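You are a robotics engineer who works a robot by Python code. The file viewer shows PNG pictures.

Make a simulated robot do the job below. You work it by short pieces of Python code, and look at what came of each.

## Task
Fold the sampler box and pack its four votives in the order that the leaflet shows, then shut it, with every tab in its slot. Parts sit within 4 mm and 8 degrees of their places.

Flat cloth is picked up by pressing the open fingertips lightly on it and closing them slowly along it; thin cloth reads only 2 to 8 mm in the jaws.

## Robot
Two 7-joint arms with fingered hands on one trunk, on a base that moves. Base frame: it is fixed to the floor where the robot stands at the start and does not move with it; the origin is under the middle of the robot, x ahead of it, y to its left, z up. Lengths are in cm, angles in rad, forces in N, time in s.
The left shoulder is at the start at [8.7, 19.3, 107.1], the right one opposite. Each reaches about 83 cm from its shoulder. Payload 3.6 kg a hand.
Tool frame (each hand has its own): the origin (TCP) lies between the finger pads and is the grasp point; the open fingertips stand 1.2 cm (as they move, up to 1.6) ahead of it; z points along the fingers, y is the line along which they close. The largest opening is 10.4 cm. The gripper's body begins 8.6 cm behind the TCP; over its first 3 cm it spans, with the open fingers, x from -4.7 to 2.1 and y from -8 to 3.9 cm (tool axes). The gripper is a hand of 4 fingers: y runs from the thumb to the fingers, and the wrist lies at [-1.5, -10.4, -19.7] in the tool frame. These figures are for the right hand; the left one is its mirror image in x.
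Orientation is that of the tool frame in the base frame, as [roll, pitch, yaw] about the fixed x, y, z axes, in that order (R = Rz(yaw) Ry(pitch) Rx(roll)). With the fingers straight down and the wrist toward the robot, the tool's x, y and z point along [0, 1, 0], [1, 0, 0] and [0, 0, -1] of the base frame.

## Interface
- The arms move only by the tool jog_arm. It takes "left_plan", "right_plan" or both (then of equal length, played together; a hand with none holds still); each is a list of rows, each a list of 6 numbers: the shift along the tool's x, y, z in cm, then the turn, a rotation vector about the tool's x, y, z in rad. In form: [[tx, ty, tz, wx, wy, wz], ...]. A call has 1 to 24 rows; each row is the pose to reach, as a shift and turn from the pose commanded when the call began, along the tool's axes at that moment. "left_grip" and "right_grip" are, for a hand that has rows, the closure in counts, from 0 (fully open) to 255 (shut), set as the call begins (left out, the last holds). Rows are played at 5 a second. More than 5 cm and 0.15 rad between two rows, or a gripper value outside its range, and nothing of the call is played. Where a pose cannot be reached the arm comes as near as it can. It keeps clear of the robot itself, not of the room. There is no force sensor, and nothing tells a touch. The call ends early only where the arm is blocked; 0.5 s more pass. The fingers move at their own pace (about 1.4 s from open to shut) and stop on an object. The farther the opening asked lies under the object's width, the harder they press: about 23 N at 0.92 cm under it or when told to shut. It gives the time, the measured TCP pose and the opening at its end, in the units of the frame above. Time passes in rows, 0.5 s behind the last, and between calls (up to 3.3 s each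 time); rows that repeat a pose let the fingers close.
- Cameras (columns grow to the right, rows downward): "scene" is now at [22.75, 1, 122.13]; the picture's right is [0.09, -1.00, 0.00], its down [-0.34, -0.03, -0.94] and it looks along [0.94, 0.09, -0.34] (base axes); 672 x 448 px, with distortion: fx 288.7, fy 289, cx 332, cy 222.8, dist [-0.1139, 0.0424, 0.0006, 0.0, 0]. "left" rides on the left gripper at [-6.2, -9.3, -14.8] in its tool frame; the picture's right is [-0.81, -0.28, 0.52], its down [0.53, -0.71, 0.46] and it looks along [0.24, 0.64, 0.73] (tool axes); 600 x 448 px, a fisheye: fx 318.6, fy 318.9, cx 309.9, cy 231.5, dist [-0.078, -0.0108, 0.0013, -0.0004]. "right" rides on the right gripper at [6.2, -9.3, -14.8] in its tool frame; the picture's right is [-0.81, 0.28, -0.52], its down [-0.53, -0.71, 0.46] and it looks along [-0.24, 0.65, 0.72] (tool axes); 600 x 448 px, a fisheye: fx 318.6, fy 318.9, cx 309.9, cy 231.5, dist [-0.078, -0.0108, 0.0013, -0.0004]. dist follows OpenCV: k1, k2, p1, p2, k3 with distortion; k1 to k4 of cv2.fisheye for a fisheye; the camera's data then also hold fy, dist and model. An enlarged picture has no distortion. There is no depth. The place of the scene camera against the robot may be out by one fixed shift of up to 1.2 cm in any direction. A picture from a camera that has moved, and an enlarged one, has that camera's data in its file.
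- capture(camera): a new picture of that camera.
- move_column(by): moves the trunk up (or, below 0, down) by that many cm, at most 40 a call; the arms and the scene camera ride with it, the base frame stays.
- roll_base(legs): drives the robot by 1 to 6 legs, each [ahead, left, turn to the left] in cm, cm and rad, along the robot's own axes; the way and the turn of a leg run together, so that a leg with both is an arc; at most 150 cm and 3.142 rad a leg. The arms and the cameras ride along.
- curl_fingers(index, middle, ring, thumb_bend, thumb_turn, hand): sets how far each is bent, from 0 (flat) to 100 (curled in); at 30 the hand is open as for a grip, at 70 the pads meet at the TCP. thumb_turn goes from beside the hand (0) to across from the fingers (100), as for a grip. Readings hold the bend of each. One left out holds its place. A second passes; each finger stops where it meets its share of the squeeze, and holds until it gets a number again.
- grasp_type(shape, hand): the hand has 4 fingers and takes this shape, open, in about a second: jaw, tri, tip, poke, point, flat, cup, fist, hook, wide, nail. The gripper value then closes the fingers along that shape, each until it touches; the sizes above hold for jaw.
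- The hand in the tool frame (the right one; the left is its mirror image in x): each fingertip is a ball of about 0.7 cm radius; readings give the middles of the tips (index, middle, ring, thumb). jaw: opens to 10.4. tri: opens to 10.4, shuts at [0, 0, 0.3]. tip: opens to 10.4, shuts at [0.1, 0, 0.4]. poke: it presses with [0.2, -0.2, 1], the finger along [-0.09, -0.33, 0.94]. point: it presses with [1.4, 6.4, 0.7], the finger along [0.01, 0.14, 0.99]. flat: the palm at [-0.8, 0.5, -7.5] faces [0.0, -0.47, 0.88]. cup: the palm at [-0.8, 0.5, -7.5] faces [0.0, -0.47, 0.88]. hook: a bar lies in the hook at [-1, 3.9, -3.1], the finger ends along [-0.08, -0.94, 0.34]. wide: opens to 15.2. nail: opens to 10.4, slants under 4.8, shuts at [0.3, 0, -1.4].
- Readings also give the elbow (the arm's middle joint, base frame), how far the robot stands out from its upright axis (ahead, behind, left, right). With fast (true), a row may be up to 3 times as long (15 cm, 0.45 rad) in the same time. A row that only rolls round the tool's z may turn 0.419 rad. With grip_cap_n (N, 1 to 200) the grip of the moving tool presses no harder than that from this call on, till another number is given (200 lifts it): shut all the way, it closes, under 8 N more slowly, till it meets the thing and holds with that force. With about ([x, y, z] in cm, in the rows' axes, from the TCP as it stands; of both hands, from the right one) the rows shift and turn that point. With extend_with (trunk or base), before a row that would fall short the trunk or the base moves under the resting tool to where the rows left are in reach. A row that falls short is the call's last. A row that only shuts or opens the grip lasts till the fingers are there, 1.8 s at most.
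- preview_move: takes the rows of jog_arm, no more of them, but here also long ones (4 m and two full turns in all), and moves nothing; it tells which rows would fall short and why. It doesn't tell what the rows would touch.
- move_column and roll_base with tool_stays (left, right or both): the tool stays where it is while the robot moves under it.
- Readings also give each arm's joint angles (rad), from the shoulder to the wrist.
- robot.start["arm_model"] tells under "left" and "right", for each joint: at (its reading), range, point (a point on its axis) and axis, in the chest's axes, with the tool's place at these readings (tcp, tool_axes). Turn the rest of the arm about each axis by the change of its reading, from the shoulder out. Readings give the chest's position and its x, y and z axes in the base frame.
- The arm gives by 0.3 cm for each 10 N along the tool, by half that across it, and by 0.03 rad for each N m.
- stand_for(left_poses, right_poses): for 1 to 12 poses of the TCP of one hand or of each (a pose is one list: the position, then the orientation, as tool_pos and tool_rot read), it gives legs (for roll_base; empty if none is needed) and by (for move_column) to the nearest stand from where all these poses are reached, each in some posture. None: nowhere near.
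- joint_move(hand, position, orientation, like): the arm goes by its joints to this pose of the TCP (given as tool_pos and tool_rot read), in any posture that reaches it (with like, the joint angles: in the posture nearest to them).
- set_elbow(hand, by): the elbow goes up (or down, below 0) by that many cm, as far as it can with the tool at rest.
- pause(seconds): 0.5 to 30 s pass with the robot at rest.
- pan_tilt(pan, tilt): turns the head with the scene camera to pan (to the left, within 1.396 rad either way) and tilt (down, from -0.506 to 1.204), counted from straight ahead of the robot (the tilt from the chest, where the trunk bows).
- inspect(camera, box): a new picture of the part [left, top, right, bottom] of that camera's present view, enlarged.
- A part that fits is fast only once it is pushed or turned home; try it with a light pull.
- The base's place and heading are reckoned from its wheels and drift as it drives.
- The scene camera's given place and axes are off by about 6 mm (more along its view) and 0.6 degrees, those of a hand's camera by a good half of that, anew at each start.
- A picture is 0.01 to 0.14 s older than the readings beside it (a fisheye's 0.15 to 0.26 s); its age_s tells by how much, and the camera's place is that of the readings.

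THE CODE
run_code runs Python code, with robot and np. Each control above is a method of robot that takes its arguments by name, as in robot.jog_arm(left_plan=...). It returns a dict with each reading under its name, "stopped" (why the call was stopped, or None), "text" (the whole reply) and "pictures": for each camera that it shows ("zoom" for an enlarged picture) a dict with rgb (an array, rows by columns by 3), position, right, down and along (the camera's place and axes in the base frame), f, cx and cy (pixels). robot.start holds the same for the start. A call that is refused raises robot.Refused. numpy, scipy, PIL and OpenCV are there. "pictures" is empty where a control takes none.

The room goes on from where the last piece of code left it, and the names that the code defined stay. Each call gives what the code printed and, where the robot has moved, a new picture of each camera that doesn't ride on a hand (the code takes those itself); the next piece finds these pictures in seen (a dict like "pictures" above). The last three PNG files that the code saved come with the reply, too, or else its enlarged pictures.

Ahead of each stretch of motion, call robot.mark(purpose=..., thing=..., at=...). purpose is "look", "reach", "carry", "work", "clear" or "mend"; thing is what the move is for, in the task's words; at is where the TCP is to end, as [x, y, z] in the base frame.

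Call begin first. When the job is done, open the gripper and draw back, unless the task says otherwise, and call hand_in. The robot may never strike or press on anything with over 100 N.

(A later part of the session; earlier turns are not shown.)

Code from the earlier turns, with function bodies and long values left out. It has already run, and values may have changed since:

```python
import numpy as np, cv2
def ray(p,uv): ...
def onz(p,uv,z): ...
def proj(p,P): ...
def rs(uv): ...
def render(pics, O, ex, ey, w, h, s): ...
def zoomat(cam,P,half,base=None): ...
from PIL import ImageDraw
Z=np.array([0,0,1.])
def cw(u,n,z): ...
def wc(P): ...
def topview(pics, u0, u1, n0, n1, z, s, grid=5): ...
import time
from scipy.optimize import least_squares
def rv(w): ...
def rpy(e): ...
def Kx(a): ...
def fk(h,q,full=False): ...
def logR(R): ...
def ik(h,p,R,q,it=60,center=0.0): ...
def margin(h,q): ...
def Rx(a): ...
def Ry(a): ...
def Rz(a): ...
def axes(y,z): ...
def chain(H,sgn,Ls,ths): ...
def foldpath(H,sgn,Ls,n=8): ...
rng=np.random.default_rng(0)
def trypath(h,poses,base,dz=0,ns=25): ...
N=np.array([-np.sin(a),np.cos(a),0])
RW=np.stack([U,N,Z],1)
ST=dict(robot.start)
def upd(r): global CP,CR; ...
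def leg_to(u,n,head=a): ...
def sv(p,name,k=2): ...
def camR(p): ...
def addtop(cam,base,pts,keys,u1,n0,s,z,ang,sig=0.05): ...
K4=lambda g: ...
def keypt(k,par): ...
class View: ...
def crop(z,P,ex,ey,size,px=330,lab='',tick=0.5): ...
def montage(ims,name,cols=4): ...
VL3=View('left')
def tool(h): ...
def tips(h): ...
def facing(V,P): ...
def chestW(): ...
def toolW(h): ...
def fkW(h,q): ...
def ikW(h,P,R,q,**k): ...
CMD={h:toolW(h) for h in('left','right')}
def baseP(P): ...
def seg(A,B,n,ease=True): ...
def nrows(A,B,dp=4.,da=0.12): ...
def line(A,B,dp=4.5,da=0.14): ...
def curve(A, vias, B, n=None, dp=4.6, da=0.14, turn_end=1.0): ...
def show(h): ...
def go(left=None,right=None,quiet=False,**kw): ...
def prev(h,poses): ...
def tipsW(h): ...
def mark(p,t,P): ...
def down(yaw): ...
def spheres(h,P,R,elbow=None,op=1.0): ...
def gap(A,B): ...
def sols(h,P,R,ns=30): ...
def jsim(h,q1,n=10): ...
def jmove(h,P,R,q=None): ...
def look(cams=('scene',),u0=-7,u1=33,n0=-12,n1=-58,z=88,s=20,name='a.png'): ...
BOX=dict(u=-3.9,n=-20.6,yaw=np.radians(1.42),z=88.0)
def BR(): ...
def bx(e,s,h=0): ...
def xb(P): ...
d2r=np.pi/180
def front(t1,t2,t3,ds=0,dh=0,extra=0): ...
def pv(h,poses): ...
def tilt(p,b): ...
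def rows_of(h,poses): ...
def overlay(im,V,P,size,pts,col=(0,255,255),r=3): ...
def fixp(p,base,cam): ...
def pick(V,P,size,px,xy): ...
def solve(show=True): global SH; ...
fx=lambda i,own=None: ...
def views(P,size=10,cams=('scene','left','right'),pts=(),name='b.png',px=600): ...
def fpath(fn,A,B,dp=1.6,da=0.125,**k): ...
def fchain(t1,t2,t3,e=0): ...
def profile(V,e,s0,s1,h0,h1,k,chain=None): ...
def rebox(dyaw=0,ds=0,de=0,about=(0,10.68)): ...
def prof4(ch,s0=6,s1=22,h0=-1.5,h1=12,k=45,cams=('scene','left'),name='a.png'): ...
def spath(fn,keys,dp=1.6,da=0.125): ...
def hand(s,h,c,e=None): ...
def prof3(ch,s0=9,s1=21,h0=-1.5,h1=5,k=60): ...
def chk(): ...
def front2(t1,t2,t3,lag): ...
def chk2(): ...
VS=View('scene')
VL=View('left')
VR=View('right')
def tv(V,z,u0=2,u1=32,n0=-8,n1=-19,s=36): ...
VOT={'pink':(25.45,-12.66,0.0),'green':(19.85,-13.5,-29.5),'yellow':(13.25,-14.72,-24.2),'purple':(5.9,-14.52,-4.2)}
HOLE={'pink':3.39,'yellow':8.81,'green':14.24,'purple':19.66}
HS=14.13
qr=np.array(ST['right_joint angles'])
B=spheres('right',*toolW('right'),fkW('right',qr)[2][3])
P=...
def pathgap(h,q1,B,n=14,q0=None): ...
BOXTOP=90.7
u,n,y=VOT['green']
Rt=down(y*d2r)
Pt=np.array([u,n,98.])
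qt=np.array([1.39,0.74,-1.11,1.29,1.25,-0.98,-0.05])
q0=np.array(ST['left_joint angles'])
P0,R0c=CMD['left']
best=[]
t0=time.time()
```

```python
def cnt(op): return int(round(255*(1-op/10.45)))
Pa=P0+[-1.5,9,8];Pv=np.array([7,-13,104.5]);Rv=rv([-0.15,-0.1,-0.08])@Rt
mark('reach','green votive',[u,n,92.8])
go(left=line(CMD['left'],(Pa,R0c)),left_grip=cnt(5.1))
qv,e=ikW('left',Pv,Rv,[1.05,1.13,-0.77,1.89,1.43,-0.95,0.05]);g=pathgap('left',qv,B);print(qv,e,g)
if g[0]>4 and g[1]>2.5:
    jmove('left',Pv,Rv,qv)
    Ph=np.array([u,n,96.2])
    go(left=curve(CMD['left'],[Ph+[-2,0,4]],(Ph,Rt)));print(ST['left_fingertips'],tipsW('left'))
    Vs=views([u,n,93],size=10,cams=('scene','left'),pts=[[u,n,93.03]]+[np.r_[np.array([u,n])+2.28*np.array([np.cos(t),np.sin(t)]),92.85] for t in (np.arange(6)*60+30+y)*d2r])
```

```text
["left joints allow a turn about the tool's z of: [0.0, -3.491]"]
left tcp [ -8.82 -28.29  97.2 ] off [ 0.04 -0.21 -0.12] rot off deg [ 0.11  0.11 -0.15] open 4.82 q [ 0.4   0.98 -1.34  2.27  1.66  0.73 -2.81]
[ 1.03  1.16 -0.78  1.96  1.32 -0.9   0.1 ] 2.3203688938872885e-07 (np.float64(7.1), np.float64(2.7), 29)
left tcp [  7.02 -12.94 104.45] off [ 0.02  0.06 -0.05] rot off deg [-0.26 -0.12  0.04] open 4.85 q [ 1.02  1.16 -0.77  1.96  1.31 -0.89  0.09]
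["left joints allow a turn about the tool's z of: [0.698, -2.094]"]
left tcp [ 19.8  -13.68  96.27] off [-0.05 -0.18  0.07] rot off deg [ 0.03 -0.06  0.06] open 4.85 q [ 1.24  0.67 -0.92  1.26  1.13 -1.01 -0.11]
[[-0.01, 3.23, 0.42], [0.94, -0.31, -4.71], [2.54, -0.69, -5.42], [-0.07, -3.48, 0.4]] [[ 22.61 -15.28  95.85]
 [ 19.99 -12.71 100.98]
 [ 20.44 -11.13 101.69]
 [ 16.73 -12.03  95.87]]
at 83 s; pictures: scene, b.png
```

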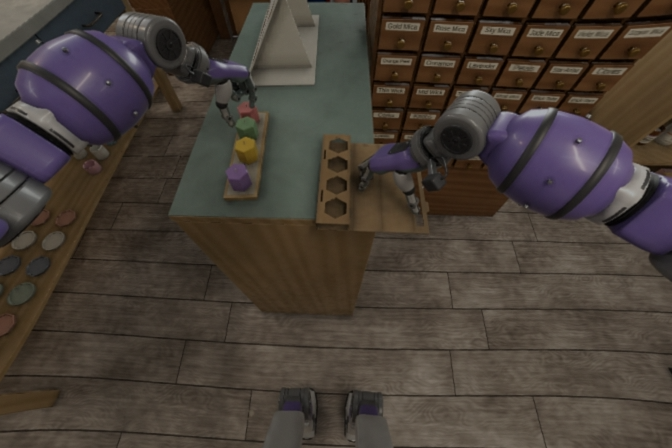

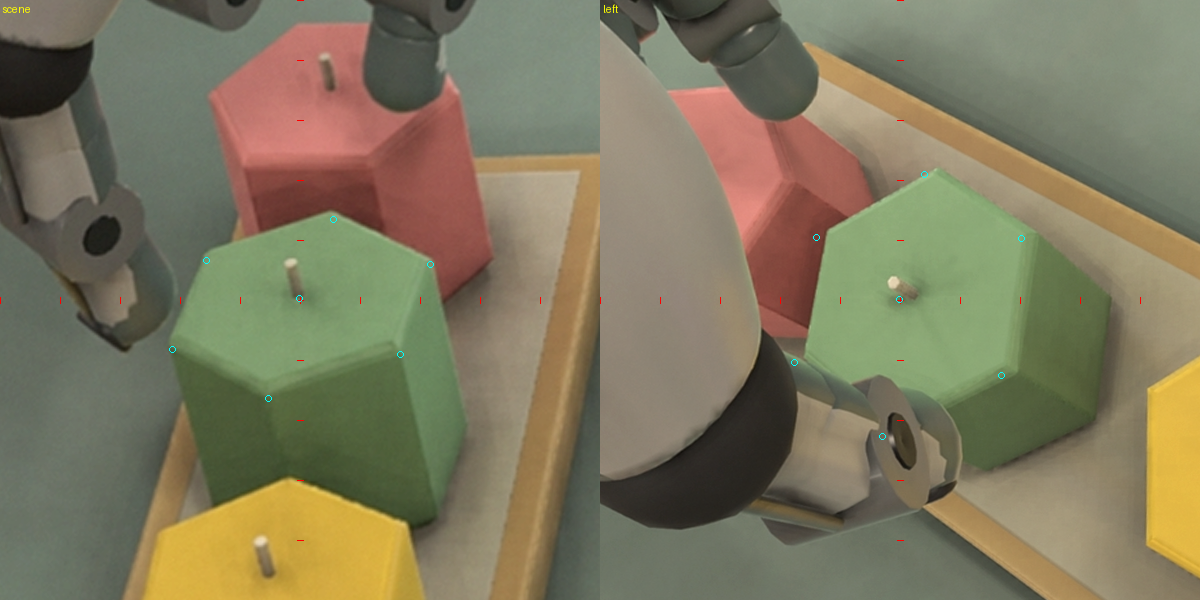

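```python
ZG=92.98
def pickpose(c,z=ZG):
    u,n,y=VOT[c];R=down(y*d2r);return np.array([u,n,z])+R@[0,0.1,0],R
Pk=pickpose('green')
go(left=seg(CMD['left'],Pk,4))
def hold(h,**kw):
    r=upd(robot.jog_arm(**{h+'_plan':[[0,0,0,0,0,0]]},**kw));show(h);print(ST[h+'_fingertips'],ST['time']);return r
hold('left',left_grip=255,grip_cap_n=10)
Vs=views([u,n,93],size=10,cams=('scene','left','right'),pts=[[u,n,93.03]])
```

```text
["left joints allow a turn about the tool's z of: [0.698, -2.094]"]
left tcp [ 19.77 -13.58  93.04] off [-0.16 -0.03  0.06] rot off deg [ 0.03 -0.19  0.06] open 4.85 q [ 1.2   0.65 -0.92  1.2   1.12 -0.95 -0.15]
left tcp [ 19.79 -13.55  93.05] off [-0.15 -0.01  0.07] rot off deg [ 0.03 -0.19  0.06] open 3.43 q [ 1.2   0.65 -0.92  1.2   1.11 -0.95 -0.15]
[[-0.05, 2.51, 0.43], [0.88, -0.39, -5.25], [2.5, -0.69, -6.12], [0.05, -2.43, 0.3]] 85.5
at 85 s; pictures: scene, b.png
```

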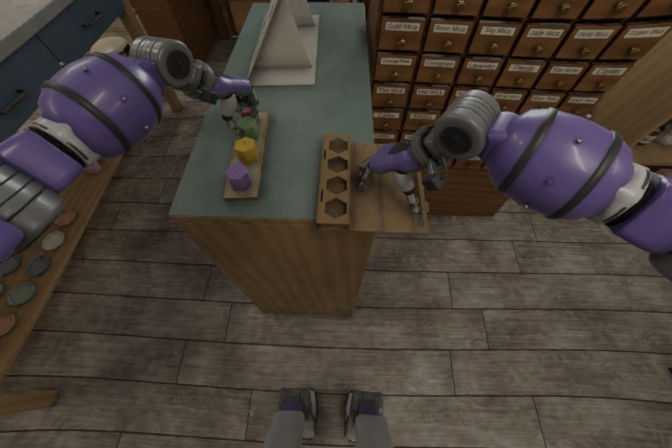

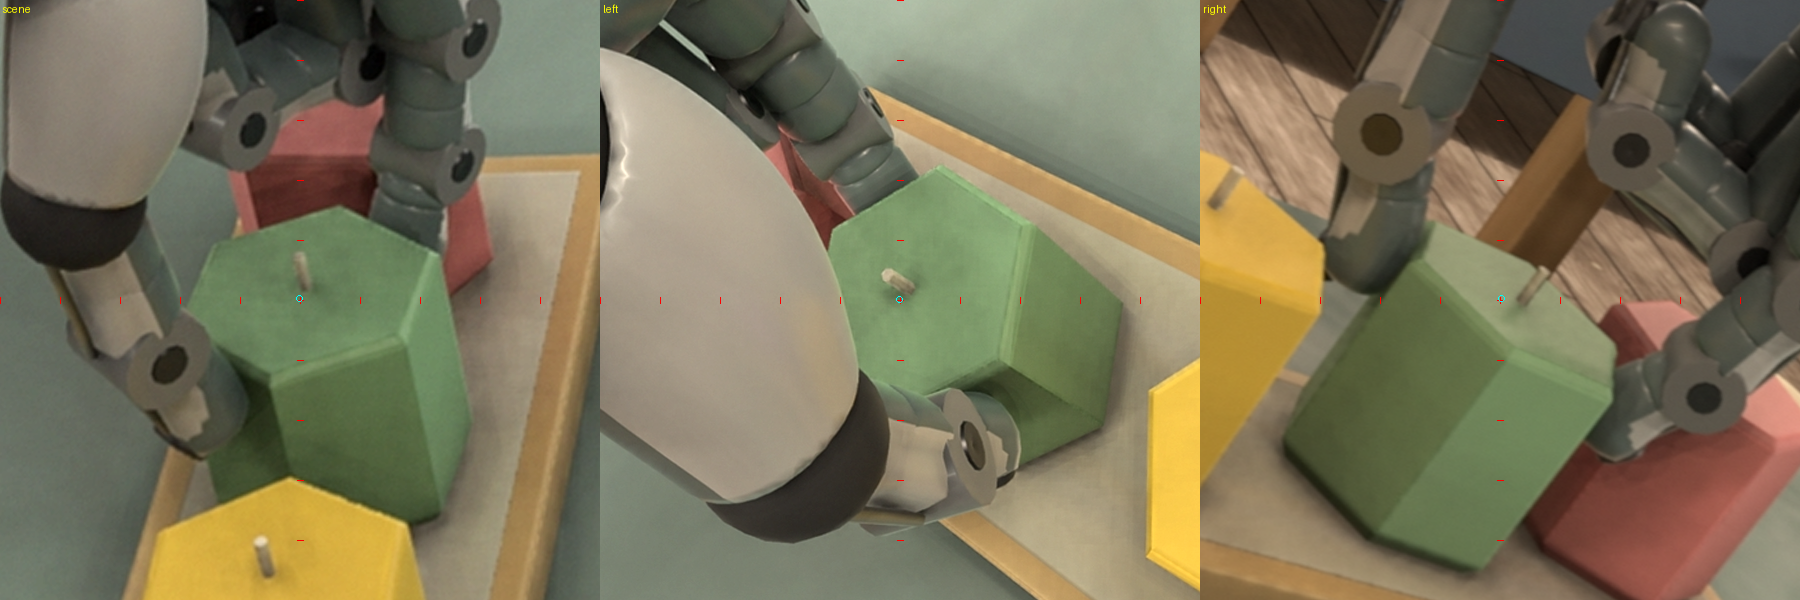

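```python
GR=dict(e=0.8,d=1.45,off=np.array([0,-0.14,0.45]));LB=[5.60,6.18];SH4=17.53
def rhand(s,h,c,e=None):
    R=BR()@Rx(-c*d2r)@axes([0,0,-1],[1,0,0]);return bx(GR['e'] if e is None else e,s,h)-R@GR['off'],R
def backp(t4,t5,t6,lag=0):
    s,h,c=SH4,-0.075,0
    for L,t in zip(LB+[GR['d']],(t4,t5,t6)):
        c+=t*d2r;s+=L*np.cos(c);h+=L*np.sin(c)
    return rhand(s,h,c/d2r+lag)
def bchain(t4,t5,t6,e=0):
    s,h,c=SH4,-0.075,0;out=[bx(e,10.68,h),bx(e,s,h)]
    for L,t in zip(LB+[2.97],(t4,t5,t6)):
        c+=t*d2r;s+=L*np.cos(c);h+=L*np.sin(c);out.append(bx(e,s,h))
    return out
keysB=[(0,0,0,0),(45,8,8,0),(92,10,10,0),(90,25,48,3),(90,48,78,5),(90,72,90,6),(90,90,90,8)]
poses=[backp(*keysB[0])]+spath(backp,keysB,dp=4,da=0.2)
cp,cr=chestW();CP,CR=cp,cr
res=trypath('right',poses,(0,0),0,ns=25)
for r in res:print(round(r[0],2),r[2],r[1][0],r[1][-1])
QR=res[0][1]
ql=np.array(ST['left_joint angles']);BL=spheres('left',*toolW('left'),fkW('left',ql)[2][3])
F0=backp(0,0,0);Fpre=(F0[0]+BR()@[-4,0,0],F0[1])
q0=np.array(ST['right_joint angles']);P0,R0c=CMD['right'];best=[];t0=time.time()
for it in range(1300):
    Pa=P0+np.array([rng.uniform(-10,0),rng.uniform(-16,0),rng.uniform(3,9)]);qa,e=ikW('right',Pa,R0c,q0,it=15)
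    if e>0.01:continue
    Pv=Fpre[0]+np.array([rng.uniform(-7,0),rng.uniform(-12,0),rng.uniform(0,10)]);Rv=rv([rng.uniform(-0.3,0.3),rng.uniform(-0.3,0.3),rng.uniform(-0.2,0.5)])@F0[1]
    qv,e=ikW('right',Pv,Rv,QR[0]+np.array([0,rng.uniform(0,0.9),0,0,0,0,0.3]),it=20)
    if e>0.01 or qv[5]<0.5 or margin('right',qv)<0.12:continue
    g,lo,ln=pathgap('right',qv,BL,10,qa)
    if g>5 and lo>3:best.append((ln+np.linalg.norm(Pv-Fpre[0])+np.linalg.norm(Pa-P0)+10*np.linalg.norm(logR(Rv@F0[1].T))+6*abs(qv[1]-0.6),g,lo,ln,Pa-P0,Pv,Rv,qv,qa))
best.sort(key=lambda b:b[0]);print(len(best),time.time()-t0)
for b in best[:6]:print(round(b[0]),b[1:6],logR(b[6]@F0[1].T),b[7])
```

```text
0.22 True [ 0.07  0.66 -0.75  2.15  2.64  1.03  1.15] [-0.06  0.2  -0.61  1.96  0.06 -0.09 -1.77]
-0.75 False [ 0.24  0.76 -0.96  2.15 -0.5  -1.12 -1.81] [ 0.18  0.25 -0.92  2.09 -1.2  -1.62 -3.  ]
-0.84 False [-0.28 -0.29  0.02  2.15 -0.02 -0.68  2.87] [-0.31 -0.37 -0.23  2.19 -0.96 -0.69  3.  ]
59 27.20397400856018
61 (np.float64(33.6), np.float64(3.4), 26, array([ -7.8 , -12.32,   7.94]), array([-13.17, -55.93,  92.75])) [ 0.07 -0.14  0.5 ] [-0.4   1.34 -0.59  2.28  1.87  0.54  2.03]
62 (np.float64(31.2), np.float64(3.1), 28, array([-7.43, -7.41,  8.8 ]), array([-13.98, -57.76,  92.72])) [ 0.22 -0.19  0.37] [-0.17  1.38 -0.93  2.23  1.66  0.73  2.4 ]
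63 (np.float64(23.6), np.float64(3.1), 35, array([-0.04, -7.52,  7.91]), array([ -9.44, -51.81,  95.1 ])) [-0.23 -0.23  0.49] [-0.02  1.18 -0.88  2.36  2.24  0.77  1.32]
64 (np.float64(34.3), np.float64(4.5), 27, array([-9.93, -8.99,  6.37]), array([-10.81, -59.19,  94.88])) [ 0.13 -0.04  0.44] [-0.32  1.59 -0.61  2.34  2.03  0.56  2.22]
64 (np.float64(29.8), np.float64(4.5), 33, array([-2.81, -8.28,  8.37]), array([-11.88, -57.99,  92.56])) [0.25 0.11 0.29] [-0.12  1.5  -0.79  2.39  2.41  0.56  2.01]
64 (np.float64(31.4), np.float64(3.5), 30, array([ -6.48, -14.37,   5.52]), array([-11.28, -53.6 ,  94.68])) [ 0.03 -0.14  0.46] [-0.17  1.31 -0.76  2.38  2.18  0.62  1.7 ]
at 85 s; pictures: none, as the robot has not moved
```

```python
Pa=P0+[-6,-11,8];Pv=np.array([-12,-55,93.8]);Rv=rv([0.05,-0.14,0.47])@F0[1]
mark('carry','green votive',bx(HOLE['green'],HS,9.5))
Lup=(CMD['left'][0]+[0,0,6],CMD['left'][1])
pr=curve(CMD['right'],[P0+[0,0,6]],(Pa,R0c),dp=3.5)
go(left=seg(CMD['left'],Lup,len(pr)),right=pr)
qv,e=ikW('right',Pv,Rv,[-0.25,1.32,-0.7,2.33,2.05,0.6,1.85]);BL=spheres('left',*toolW('left'),fkW('left',ST['left_joint angles'])[2][3]);g=pathgap('right',qv,BL);print(qv,e,g)
if g[1]>2.5 and e<0.01:
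    mark('reach','lid flap of the sampler box',Fpre[0])
    upd(robot.grasp_type(shape='tip',hand='right'))
    jmove('right',Pv,Rv,qv)
    print(pv('right',seg(CMD['right'],Fpre,3)+[F0]+[backp(*k) for k in [(20,4,4,0),(45,8,8,0),(70,9,9,0),(92,10,10,0),(91,17,30,2),(90,25,48,3),(90,36,64,4),(90,48,78,5),(90,72,90,6),(90,90,90,8)]]))
look(('scene',),u0=-9,u1=25,n0=-22,z=90.5,s=30)
```

```text
["left joints allow a turn about the tool's z of: [0.873, -2.269]", "right joints allow a turn about the tool's z of: [2.618, -3.142]"]
left tcp [ 19.81 -13.32  98.98] off [-0.13  0.23  0.  ] rot off deg [ 0.03 -0.19  0.06] open 3.44 q [ 1.27  0.69 -0.89  1.29  1.13 -1.07 -0.09]
right tcp [ -3.26 -55.65  97.88] off [-0.07  0.03  0.  ] rot off deg [ 0.09 -0.06 -0.1 ] open 10.38 q [ 1.16  1.19 -1.08  2.1   1.35 -1.09 -0.13]
[-0.26  1.34 -0.7   2.33  2.04  0.59  1.87] 1.5426767799765026e-07 (np.float64(33.7), np.float64(4.2), 29)
right tcp [-11.88 -55.    93.78] off [ 0.12 -0.   -0.02] rot off deg [-0.06  0.2  -0.03] open 9.9 q [-0.23  1.35 -0.74  2.33  2.03  0.6   1.89]
every row is in reach
at 91 s; pictures: scene, a.png
```

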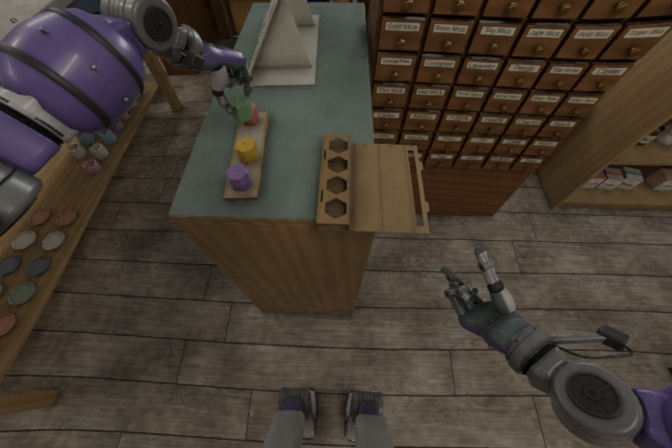

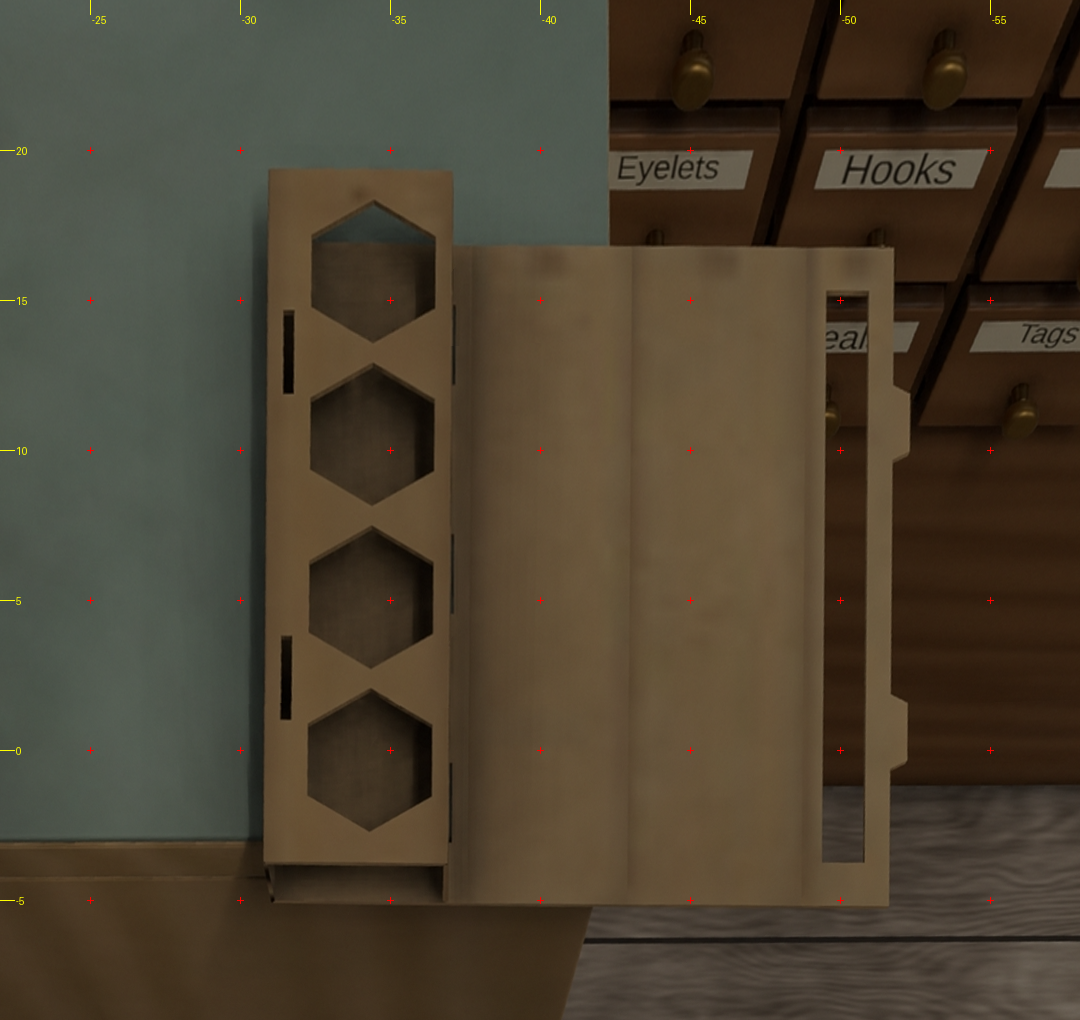

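```python
def setbox(e,s,u,n,yaw):
    BOX['yaw']=yaw*d2r;Q=bx(e,s);BOX['u']+=u-Q[0];BOX['n']+=n-Q[1]
setbox(3.39,HS,-0.35,-34.33,-0.47);print(BOX)
HV=3.9;INH=dict(c=np.array([0,0.04,-0.05]),R=np.eye(3))
def placepose(c,hb,de=0,ds=0,dyaw=0):
    R=down(-30*d2r+BOX['yaw']+dyaw*d2r);return bx(HOLE[c]+de,HS+ds,hb+HV)-R@INH['c'],R
def hexpts(C,R,r,k0=0): return [np.array(C)+R@[r*np.cos(t),r*np.sin(t),0] for t in (np.arange(7)*60+k0)*d2r]
def polyover(im,V,P,size,pts,col):
    ex,ey=facing(V,P);o=V.p['position'];nrm=np.cross(ex,ey);d=ImageDraw.Draw(im);s=im.size[0]/size;xy=[]
    for Q in pts:
        v=cw(*Q)-o;X=o+v*((P-o)@nrm)/(v@nrm)-P;xy.append((im.size[0]/2+s*X@ex,im.size[0]/2+s*X@ey))
    for x,y in xy:d.ellipse([x-3,y-3,x+3,y+3],outline=col)
def vlook(c,size=9):
    Pc,Rc=CMD['left'];top=Pc+Rc@INH['c'];bot=top+Rc@[0,0,HV];P=cw(*((bot+bx(HOLE[c],HS,2.41))/2+[0,0,0.8]));ims=[];Vs=[]
    for cam in('scene','left','right'):
        V=View(cam);Vs.append(V)
        if cam!='scene':
            Pm,Rm=toolW(cam);Pk,Rk=CMD[cam];D=RW@Rk@Rm.T@RW.T;V.D=D;V.o=(cw(*Pm),cw(*Pk))
        im=crop([V.zoom(P,max(56 if cam=='scene' else 45,size/2/np.linalg.norm(P-V.p['position'])*V.raw['f']*(1.55 if cam=='scene' else 1.15)))],P,*facing(V,P),size,620,cam,1)
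        polyover(im,V,P,size,hexpts(bx(HOLE[c],HS,2.41),BR(),2.385),(0,255,255))
        polyover(im,V,P,size,hexpts(top+Rc@[0,0,0.15],Rc,2.22)+hexpts(bot-Rc@[0,0,0.15],Rc,2.22),(255,255,0));ims.append(im)
    montage(ims,'b.png',3);return Vs
Hv=placepose('green',3.1);F0=backp(0,0,0);Fpre=(F0[0]+BR()@[-4,0,0],F0[1])
mark('carry','green votive',placepose('green',0.15)[0])
pl=curve(CMD['left'],[Hv[0]+[1,3,4.5]],Hv,dp=3.6)
go(left=pl,right=curve(CMD['right'],[Fpre[0]+[-3,0,0]],Fpre,n=len(pl)),right_grip=190)
Vs=vlook('green')
```

```text
{'u': np.float64(-3.6239781830711766), 'n': np.float64(-20.17266738199692), 'yaw': -0.008203047484373348, 'z': np.float64(88.12062003530353)}
["left joints allow a turn about the tool's z of: [1.745, -2.443]", "right joints allow a turn about the tool's z of: [2.793, -5.061]"]
left tcp [ 10.42 -34.28  94.89] off [-0.05  0.12 -0.18] rot off deg [-0.1   0.17  0.17] open 3.44 q [ 1.16  0.43 -1.06  1.67  0.67 -1.21  0.52]
right tcp [ -7.58 -50.87  87.94] off [-0.05  0.03  0.03] rot off deg [-0.12 -0.22  0.28] open 2.32 q [ 0.01  0.73 -0.84  2.22  2.52  1.08  1.27]
at 94 s; pictures: scene, b.png
```

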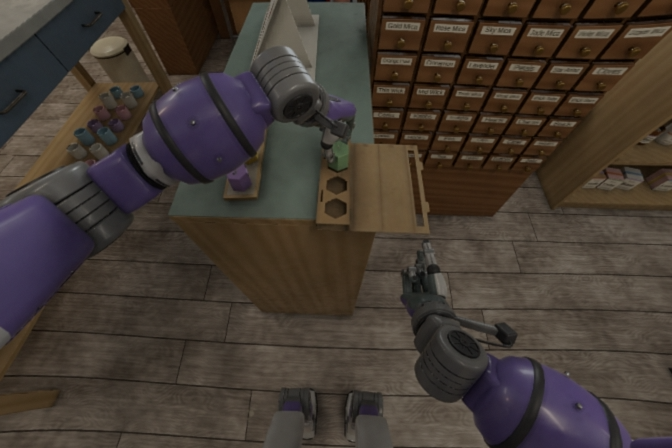

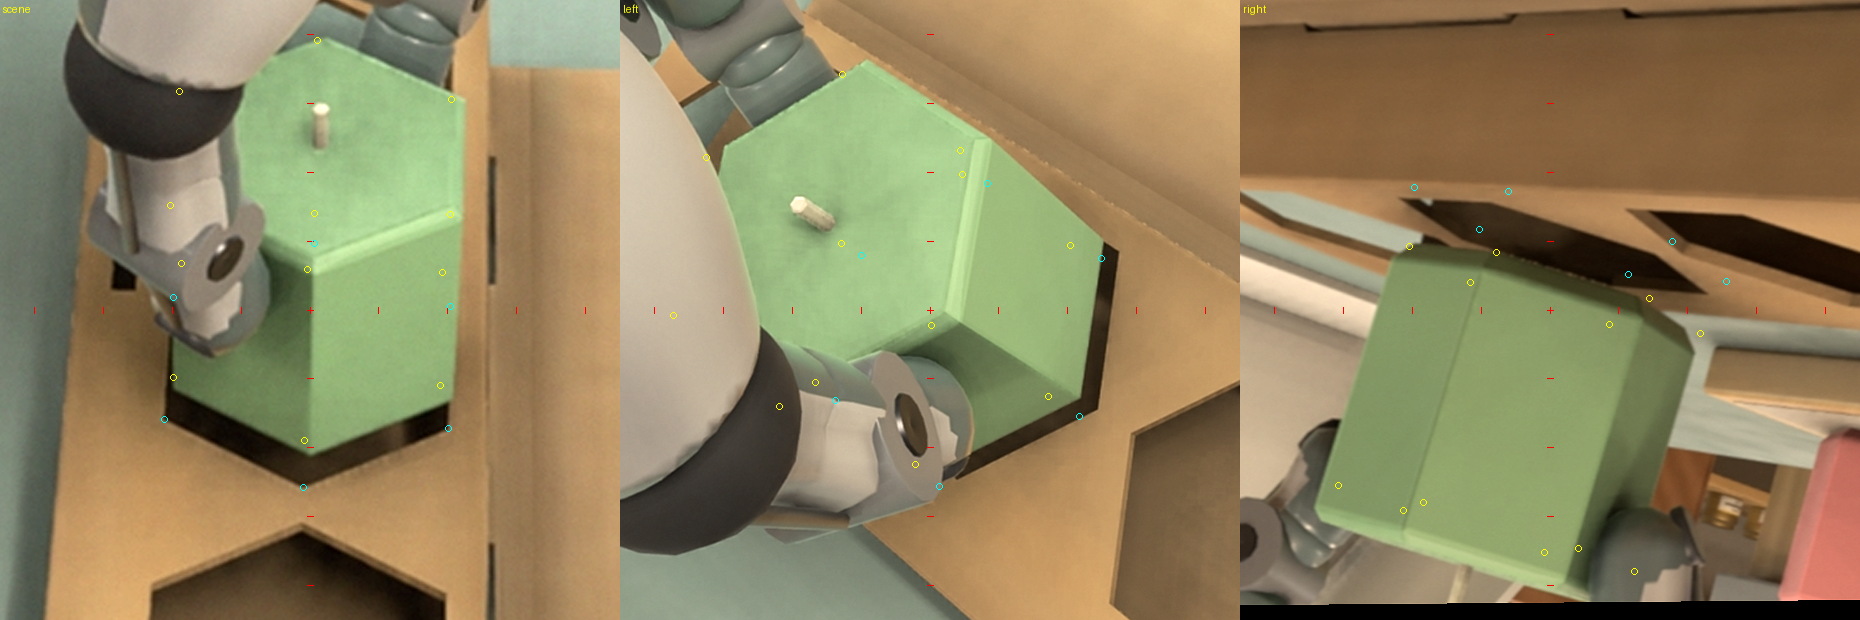

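```python
def toimg(V,P,size,px,Q):
    ex,ey=facing(V,P);o=V.p['position'];nrm=np.cross(ex,ey);v=np.array([cw(*q) for q in Q])-o
    X=o+v*(((P-o)@nrm)/(v@nrm))[:,None]-P;return px/2+px/size*np.c_[X@ex,X@ey]
def vfit(c,Vs,obs,size=9,px=620,free=False):
    Pc,Rc=CMD['left'];top=Pc+Rc@INH['c'];bot=top+Rc@[0,0,HV];P=cw(*((bot+bx(HOLE[c],HS,2.41))/2+[0,0,0.8]))
    def model(x):
        R=rv(x[3:6])@Rc;B_=bot+x[:3];T=B_-R@[0,0,x[7]]
        return dict(h=hexpts(bx(HOLE[c]+x[8],HS+x[9],2.41),BR()@Rz(x[10]),2.385)[:6],b=hexpts(B_-R@[0,0,0.13],R,x[6])[:6],t=hexpts(T+R@[0,0,0.15],R,x[6])[:6],w=[T]),R,B_,T
    x0=np.r_[np.zeros(6),VR_,HV,np.zeros(3),np.zeros(6)];m0=model(x0)[0];idx=[]
    for i,kind,xy in obs:idx.append(int(np.argmin(np.linalg.norm(toimg(Vs[i],P,size,px,m0[kind])-xy,axis=1))))
    def f(x):
        m=model(x)[0];r=[(toimg(Vs[i],P,size,px,[m[k][j]])[0]+x[11+2*i:13+2*i]-xy)/2 for (i,k,xy),j in zip(obs,idx)]
        return np.concatenate(r+[x[11:13]/3,x[13:]/14,x[8:10]/0.15,[x[10]/0.01],x[3:6]/0.08,(x[6:8]-[VR_,HV])/(0.3 if free else 0.01)])
    s=least_squares(f,x0,loss='soft_l1');x=s.x;m,R,B_,T=model(x)
    d=xb(B_)-[HOLE[c]+x[8],HS+x[9],0]
    print('cost',round(s.cost,1),'bottom vs hole (e,s), h',d,'tilt/yaw deg',np.degrees(x[3:6]),'R,H',x[6:8],'hole shift',x[8:10],np.degrees(x[10]).round(2),'cam',x[11:]);return d,x
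VR_=2.25
obs=[(0,'h',(304,488)),(0,'h',(165,421)),(0,'h',(448,429)),(0,'b',(311,456)),(0,'b',(453,401)),(0,'b',(169,390)),(0,'t',(313,272)),(0,'t',(461,217)),(0,'t',(465,100)),(0,'w',(321,147)),
(1,'h',(499,252)),(1,'h',(478,410)),(1,'h',(337,479)),(1,'b',(484,241)),(1,'b',(462,397)),(1,'t',(371,141)),(1,'t',(340,319)),(1,'w',(208,223)),
(2,'h',(160,199)),(2,'h',(466,293)),(2,'h',(254,203)),(2,'h',(420,253)),(2,'b',(154,259)),(2,'b',(240,256)),(2,'b',(404,305)),(2,'b',(454,351)),(2,'t',(75,508)),(2,'t',(165,538)),(2,'t',(323,584))]
d,x=vfit('green',Vs,obs,free=True)
```

```text
cost 44.9 bottom vs hole (e,s), h [-0.17  0.03  3.12] tilt/yaw deg [ 0.51 -0.41  0.46] R,H [2.3 4.1] hole shift [0.01 0.02] -0.12 cam [ -0.17   1.48  17.06  -4.96 -13.7   12.  ]
at 94 s; pictures: none, as the robot has not moved
```

```python
VR_=2.30;HV=4.1;INH['c']=np.array([0,0.04,-0.27])
A1=placepose('green',2.75,0.16,-0.03,-0.3);A2=placepose('green',1.7,0.16,-0.03,-0.3)
go(left=seg(CMD['left'],A1,2)+seg(A1,A2,4));print(ST['left_fingertips'])
Vs=vlook('green')
```

```text
["left joints allow a turn about the tool's z of: [1.745, -2.269]"]
left tcp [ 10.67 -34.39  93.52] off [ 0.04 -0.02 -0.13] rot off deg [-0.1   0.17 -0.05] open 3.44 q [ 1.14  0.43 -1.07  1.64  0.65 -1.17  0.5 ]
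[[-0.05, 2.51, 0.43], [0.91, -0.14, -5.81], [2.51, -0.48, -6.5], [-0.13, -2.48, 0.29]]
at 95 s; pictures: scene, b.png
```

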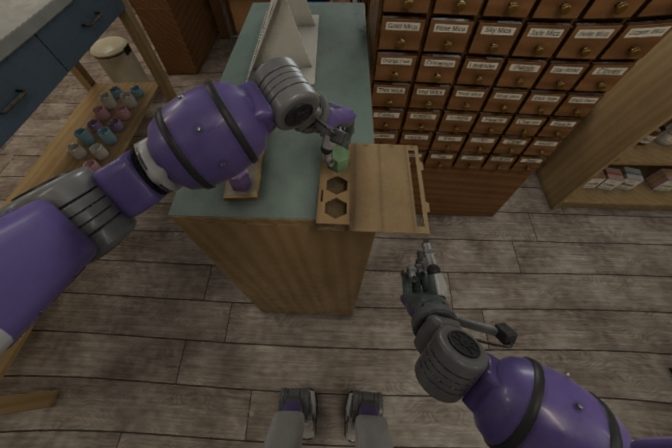

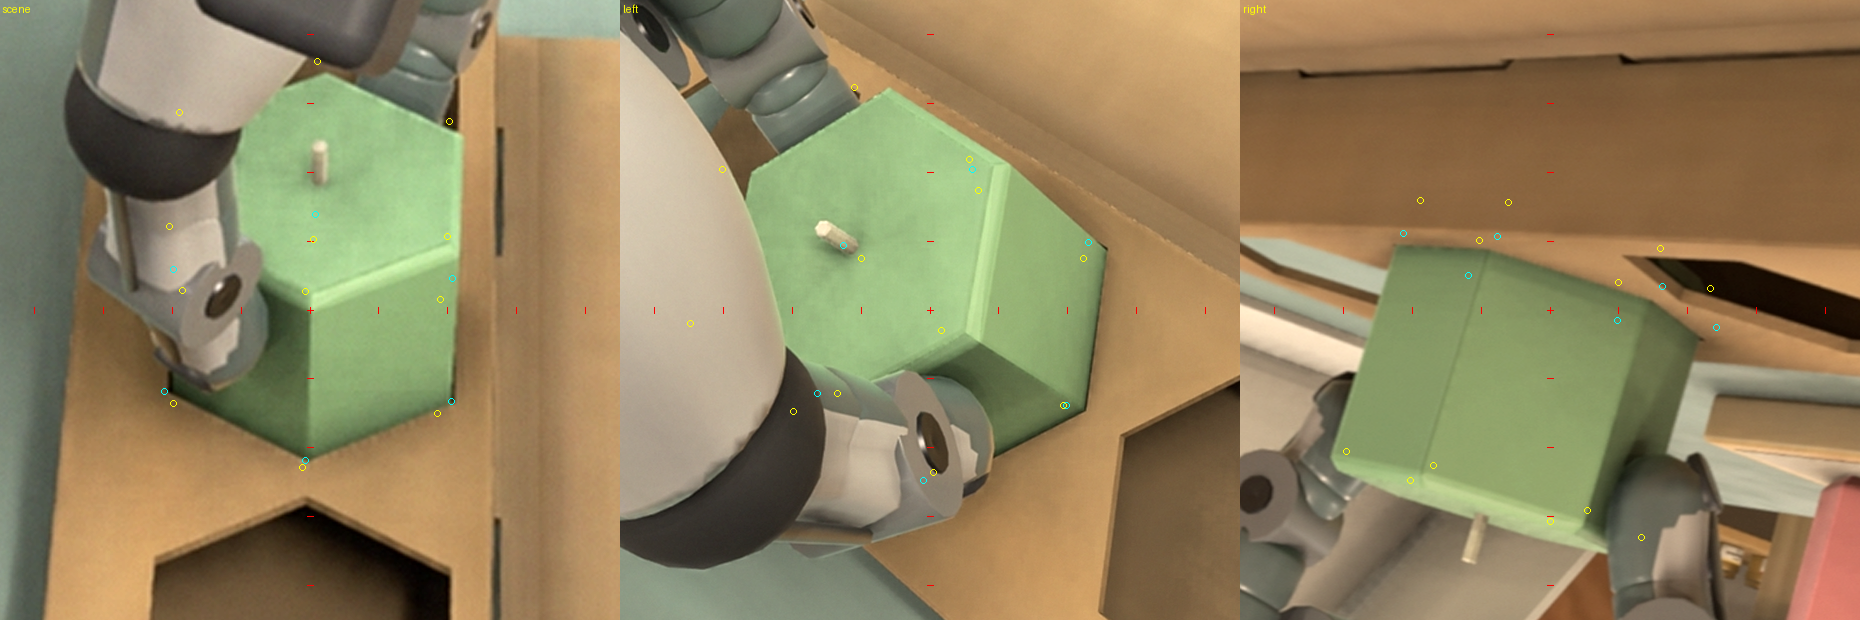

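```python
A3=placepose('green',0.15,0.16,-0.03,-0.3)
go(left=seg(CMD['left'],A3,3))
def nextpick(c,op=5.1):
    A=CMD['left'];Pk=pickpose(c);Ph=(Pk[0]+[0,0,3.0],Pk[1])
    mark('reach',c+' votive',Pk[0])
    up=(A[0]+[0,0,2.6],A[1])
    go(left=seg(A,up,2)+curve(up,[up[0]+[0,0,2.5],Ph[0]+[0,0,2]],Ph,dp=4.2))
    u,n,y=VOT[c]
    return views([u,n,93],size=10,cams=('scene','left'),pts=[[u,n,93.03]]+[np.r_[np.array([u,n])+2.3*np.array([np.cos(t),np.sin(t)]),92.88] for t in (np.arange(6)*60+30+y)*d2r],name='a.png')
mark('clear','green votive',A3[0]+[0,0,3])
hold('left',left_grip=cnt(5.1))
Vs=views(bx(HOLE['green'],HS,3),size=9)
Vs=nextpick('pink')
```

```text
["left joints allow a turn about the tool's z of: [1.745, -2.269]"]
left tcp [ 10.63 -34.35  92.04] off [ 0.    0.02 -0.06] rot off deg [-0.2   0.23 -0.05] open 3.44 q [ 1.13  0.43 -1.1   1.62  0.65 -1.13  0.51]
left tcp [ 10.63 -34.35  92.07] off [ 0.    0.02 -0.03] rot off deg [-0.23  0.18 -0.05] open 5.03 q [ 1.13  0.43 -1.1   1.62  0.65 -1.13  0.51]
[[-0.08, 3.12, 0.41], [1.02, -0.38, -4.83], [2.49, -0.74, -5.58], [-0.01, -3.31, 0.31]] 97.8
["left joints allow a turn about the tool's z of: [0.698, -1.047]"]
left tcp [ 25.55 -12.78  95.99] off [ 0.   -0.12  0.01] rot off deg [-0.29  0.03 -0.28] open 5.03 q [ 1.31  0.49 -0.91  1.04  0.73 -1.05  0.43]
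at 101 s; pictures: scene, b.png, a.png
```

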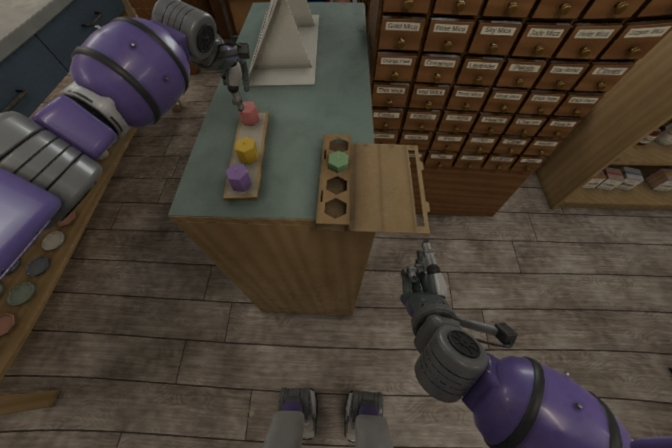

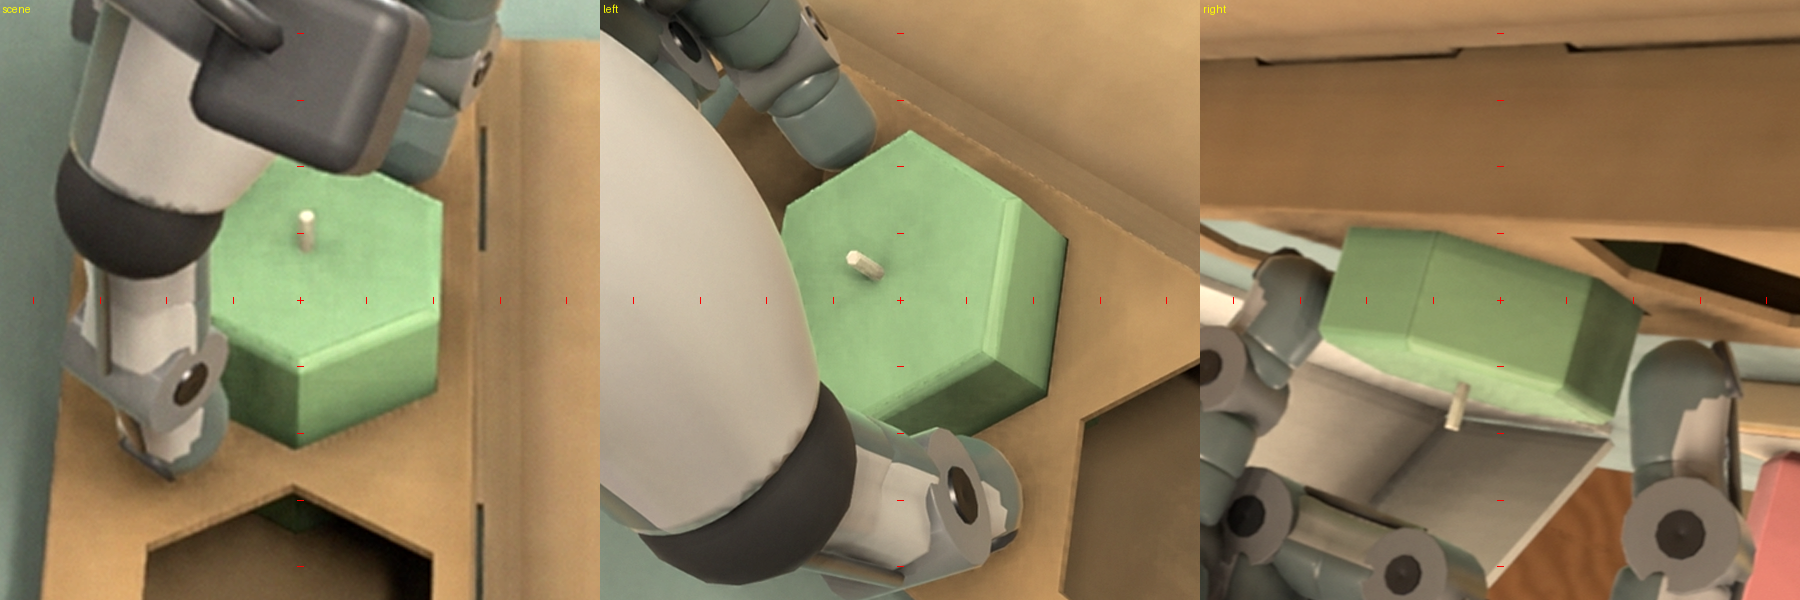

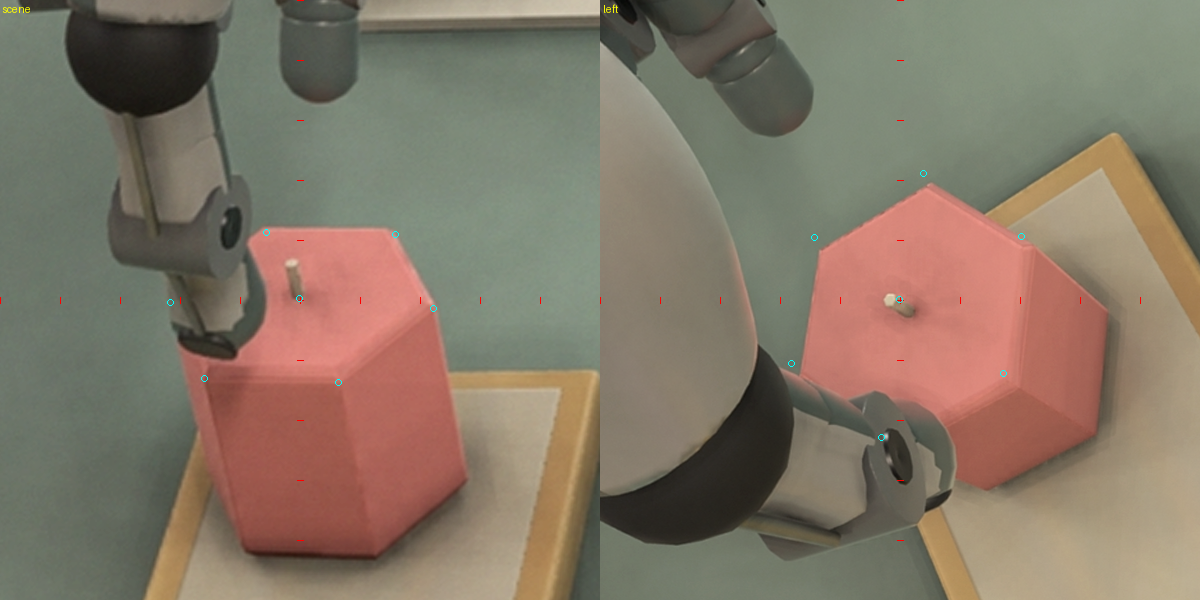

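```python
def pickpose(c,z=ZG):
    u,n,y=VOT[c];R=down(y*d2r);return np.array([u,n,z])+R@[0,-0.02,0],R
def pick_carry(c):
    Pk=pickpose(c)
    go(left=seg(CMD['left'],Pk,4))
    hold('left',left_grip=255,grip_cap_n=10)
    if not 3.1<ST['left_opening']<4.0:print('bad grip');return
    Hv=placepose(c,3.1,0.16,-0.03,-0.3);up=(Pk[0]+[0,0,3.2],Pk[1])
    mark('carry',c+' votive',placepose(c,0.15)[0])
    go(left=seg(Pk,up,2)+curve(up,[up[0]+[0,-1,4.5],Hv[0]+[0,0,5]],Hv,dp=3.8,turn_end=0.85))
    return vlook(c)
Vs=pick_carry('pink')
```

```text
["left joints allow a turn about the tool's z of: [0.698, -1.047]"]
left tcp [ 25.6  -12.68  93.03] off [ 0.17 -0.02  0.05] rot off deg [-0.29  0.03 -0.28] open 5.03 q [ 1.28  0.46 -0.91  0.97  0.71 -0.98  0.41]
left tcp [ 25.61 -12.64  93.05] off [0.18 0.02 0.07] rot off deg [-0.29  0.03 -0.28] open 3.57 q [ 1.28  0.46 -0.91  0.97  0.71 -0.98  0.41]
[[-0.09, 2.36, 0.37], [0.85, -0.38, -4.89], [2.53, -0.69, -5.78], [0.03, -2.54, 0.35]] 103.5
["left joints allow a turn about the tool's z of: [3.665, -0.873]"]
left tcp [ -0.23 -34.15  95.11] off [-0.    0.13  0.06] rot off deg [ 0.16 -0.07  0.01] open 3.33 q [ 1.03  0.56 -1.11  2.1   0.52 -1.38  0.75]
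at 108 s; pictures: scene, b.png
```

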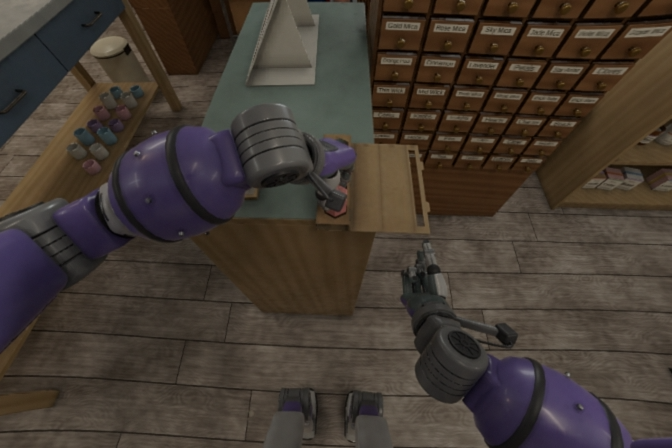

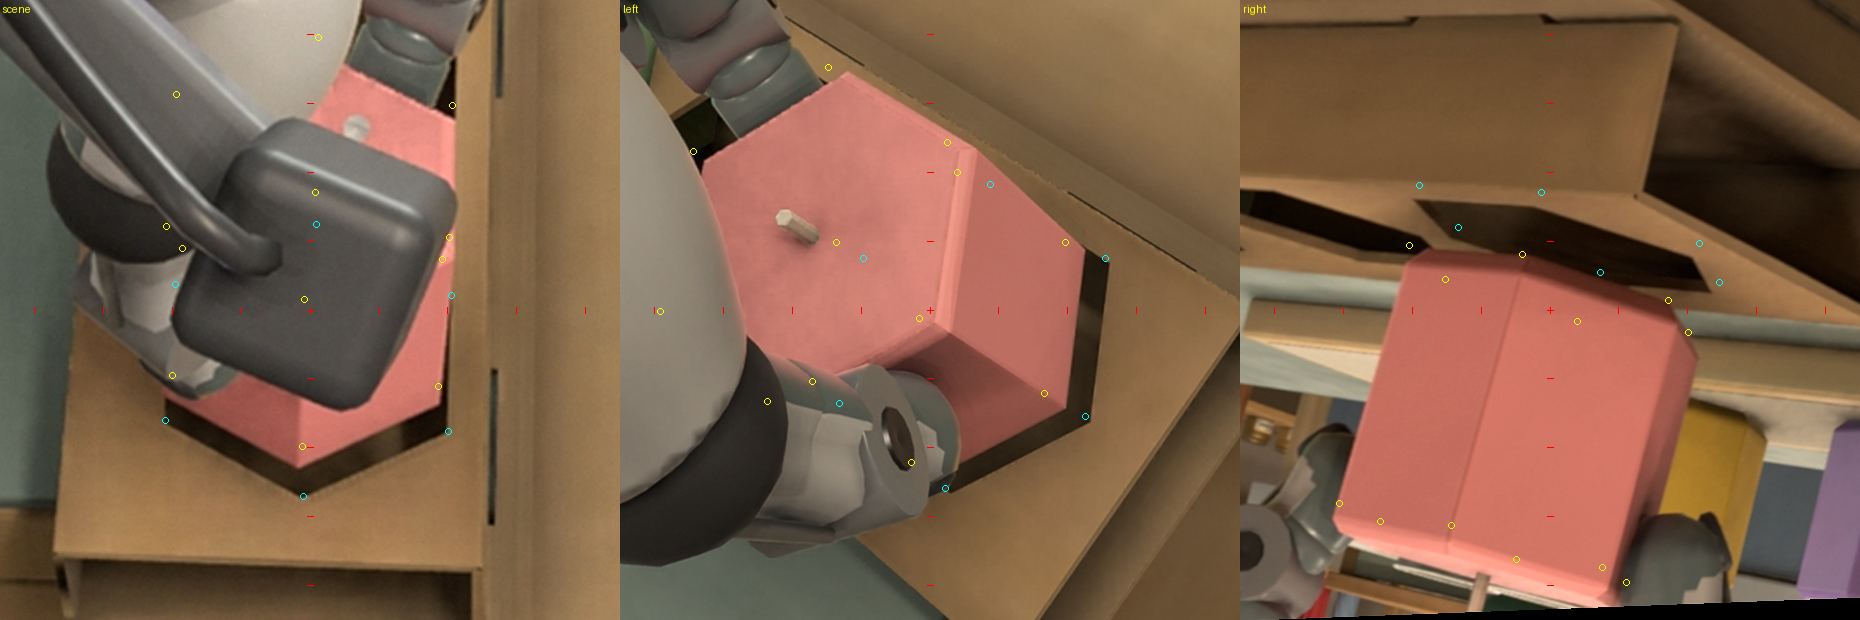

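```python
obs=[(0,'h',(302,497)),(0,'h',(163,421)),(0,'h',(447,432)),(0,'b',(299,468)),(0,'b',(440,404)),(0,'b',(165,396)),(0,'t',(455,121)),
(1,'h',(490,262)),(1,'h',(471,420)),(1,'h',(331,492)),(1,'b',(466,250)),(1,'b',(447,407)),(1,'t',(357,151)),(1,'t',(331,331)),(1,'w',(193,237)),
(2,'h',(174,199)),(2,'h',(472,293)),(2,'h',(296,206)),(2,'h',(454,258)),(2,'b',(166,263)),(2,'b',(284,268)),(2,'b',(438,318)),(2,'b',(458,357)),(2,'t',(93,518)),(2,'t',(210,541)),(2,'t',(376,590))]
d,x=vfit('pink',Vs,obs)
```

```text
cost 27.8 bottom vs hole (e,s), h [-0.09 -0.05  3.17] tilt/yaw deg [ 1.05 -0.67  1.01] R,H [2.3  4.09] hole shift [-0.03 -0.04] -0.03 cam [  0.21   0.05   5.33   0.18 -11.96  12.7 ]
at 108 s; pictures: none, as the robot has not moved
```

```python
def enter(c,d,x):
    global COR
    COR=(0.16-d[0],-0.03-d[1],-0.3-0.8*np.degrees(x[5]));dh=3.1-d[2]
    A1=placepose(c,2.75+dh,*COR);A2=placepose(c,1.7+dh,*COR)
    go(left=seg(CMD['left'],A1,2)+seg(A1,A2,4));print(ST['left_fingertips'])
    return vlook(c)
Vs=enter('pink',d,x)
```

```text
["left joints allow a turn about the tool's z of: [3.665, -1.047]"]
left tcp [ -0.14 -34.3   93.68] off [-0.01  0.03  0.1 ] rot off deg [0.22 0.04 0.13] open 3.33 q [ 1.02  0.56 -1.14  2.07  0.51 -1.32  0.74]
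[[-0.04, 2.48, 0.47], [0.86, -0.29, -5.9], [2.54, -0.44, -6.55], [0.03, -2.54, 0.35]]
at 109 s; pictures: scene, b.png
```

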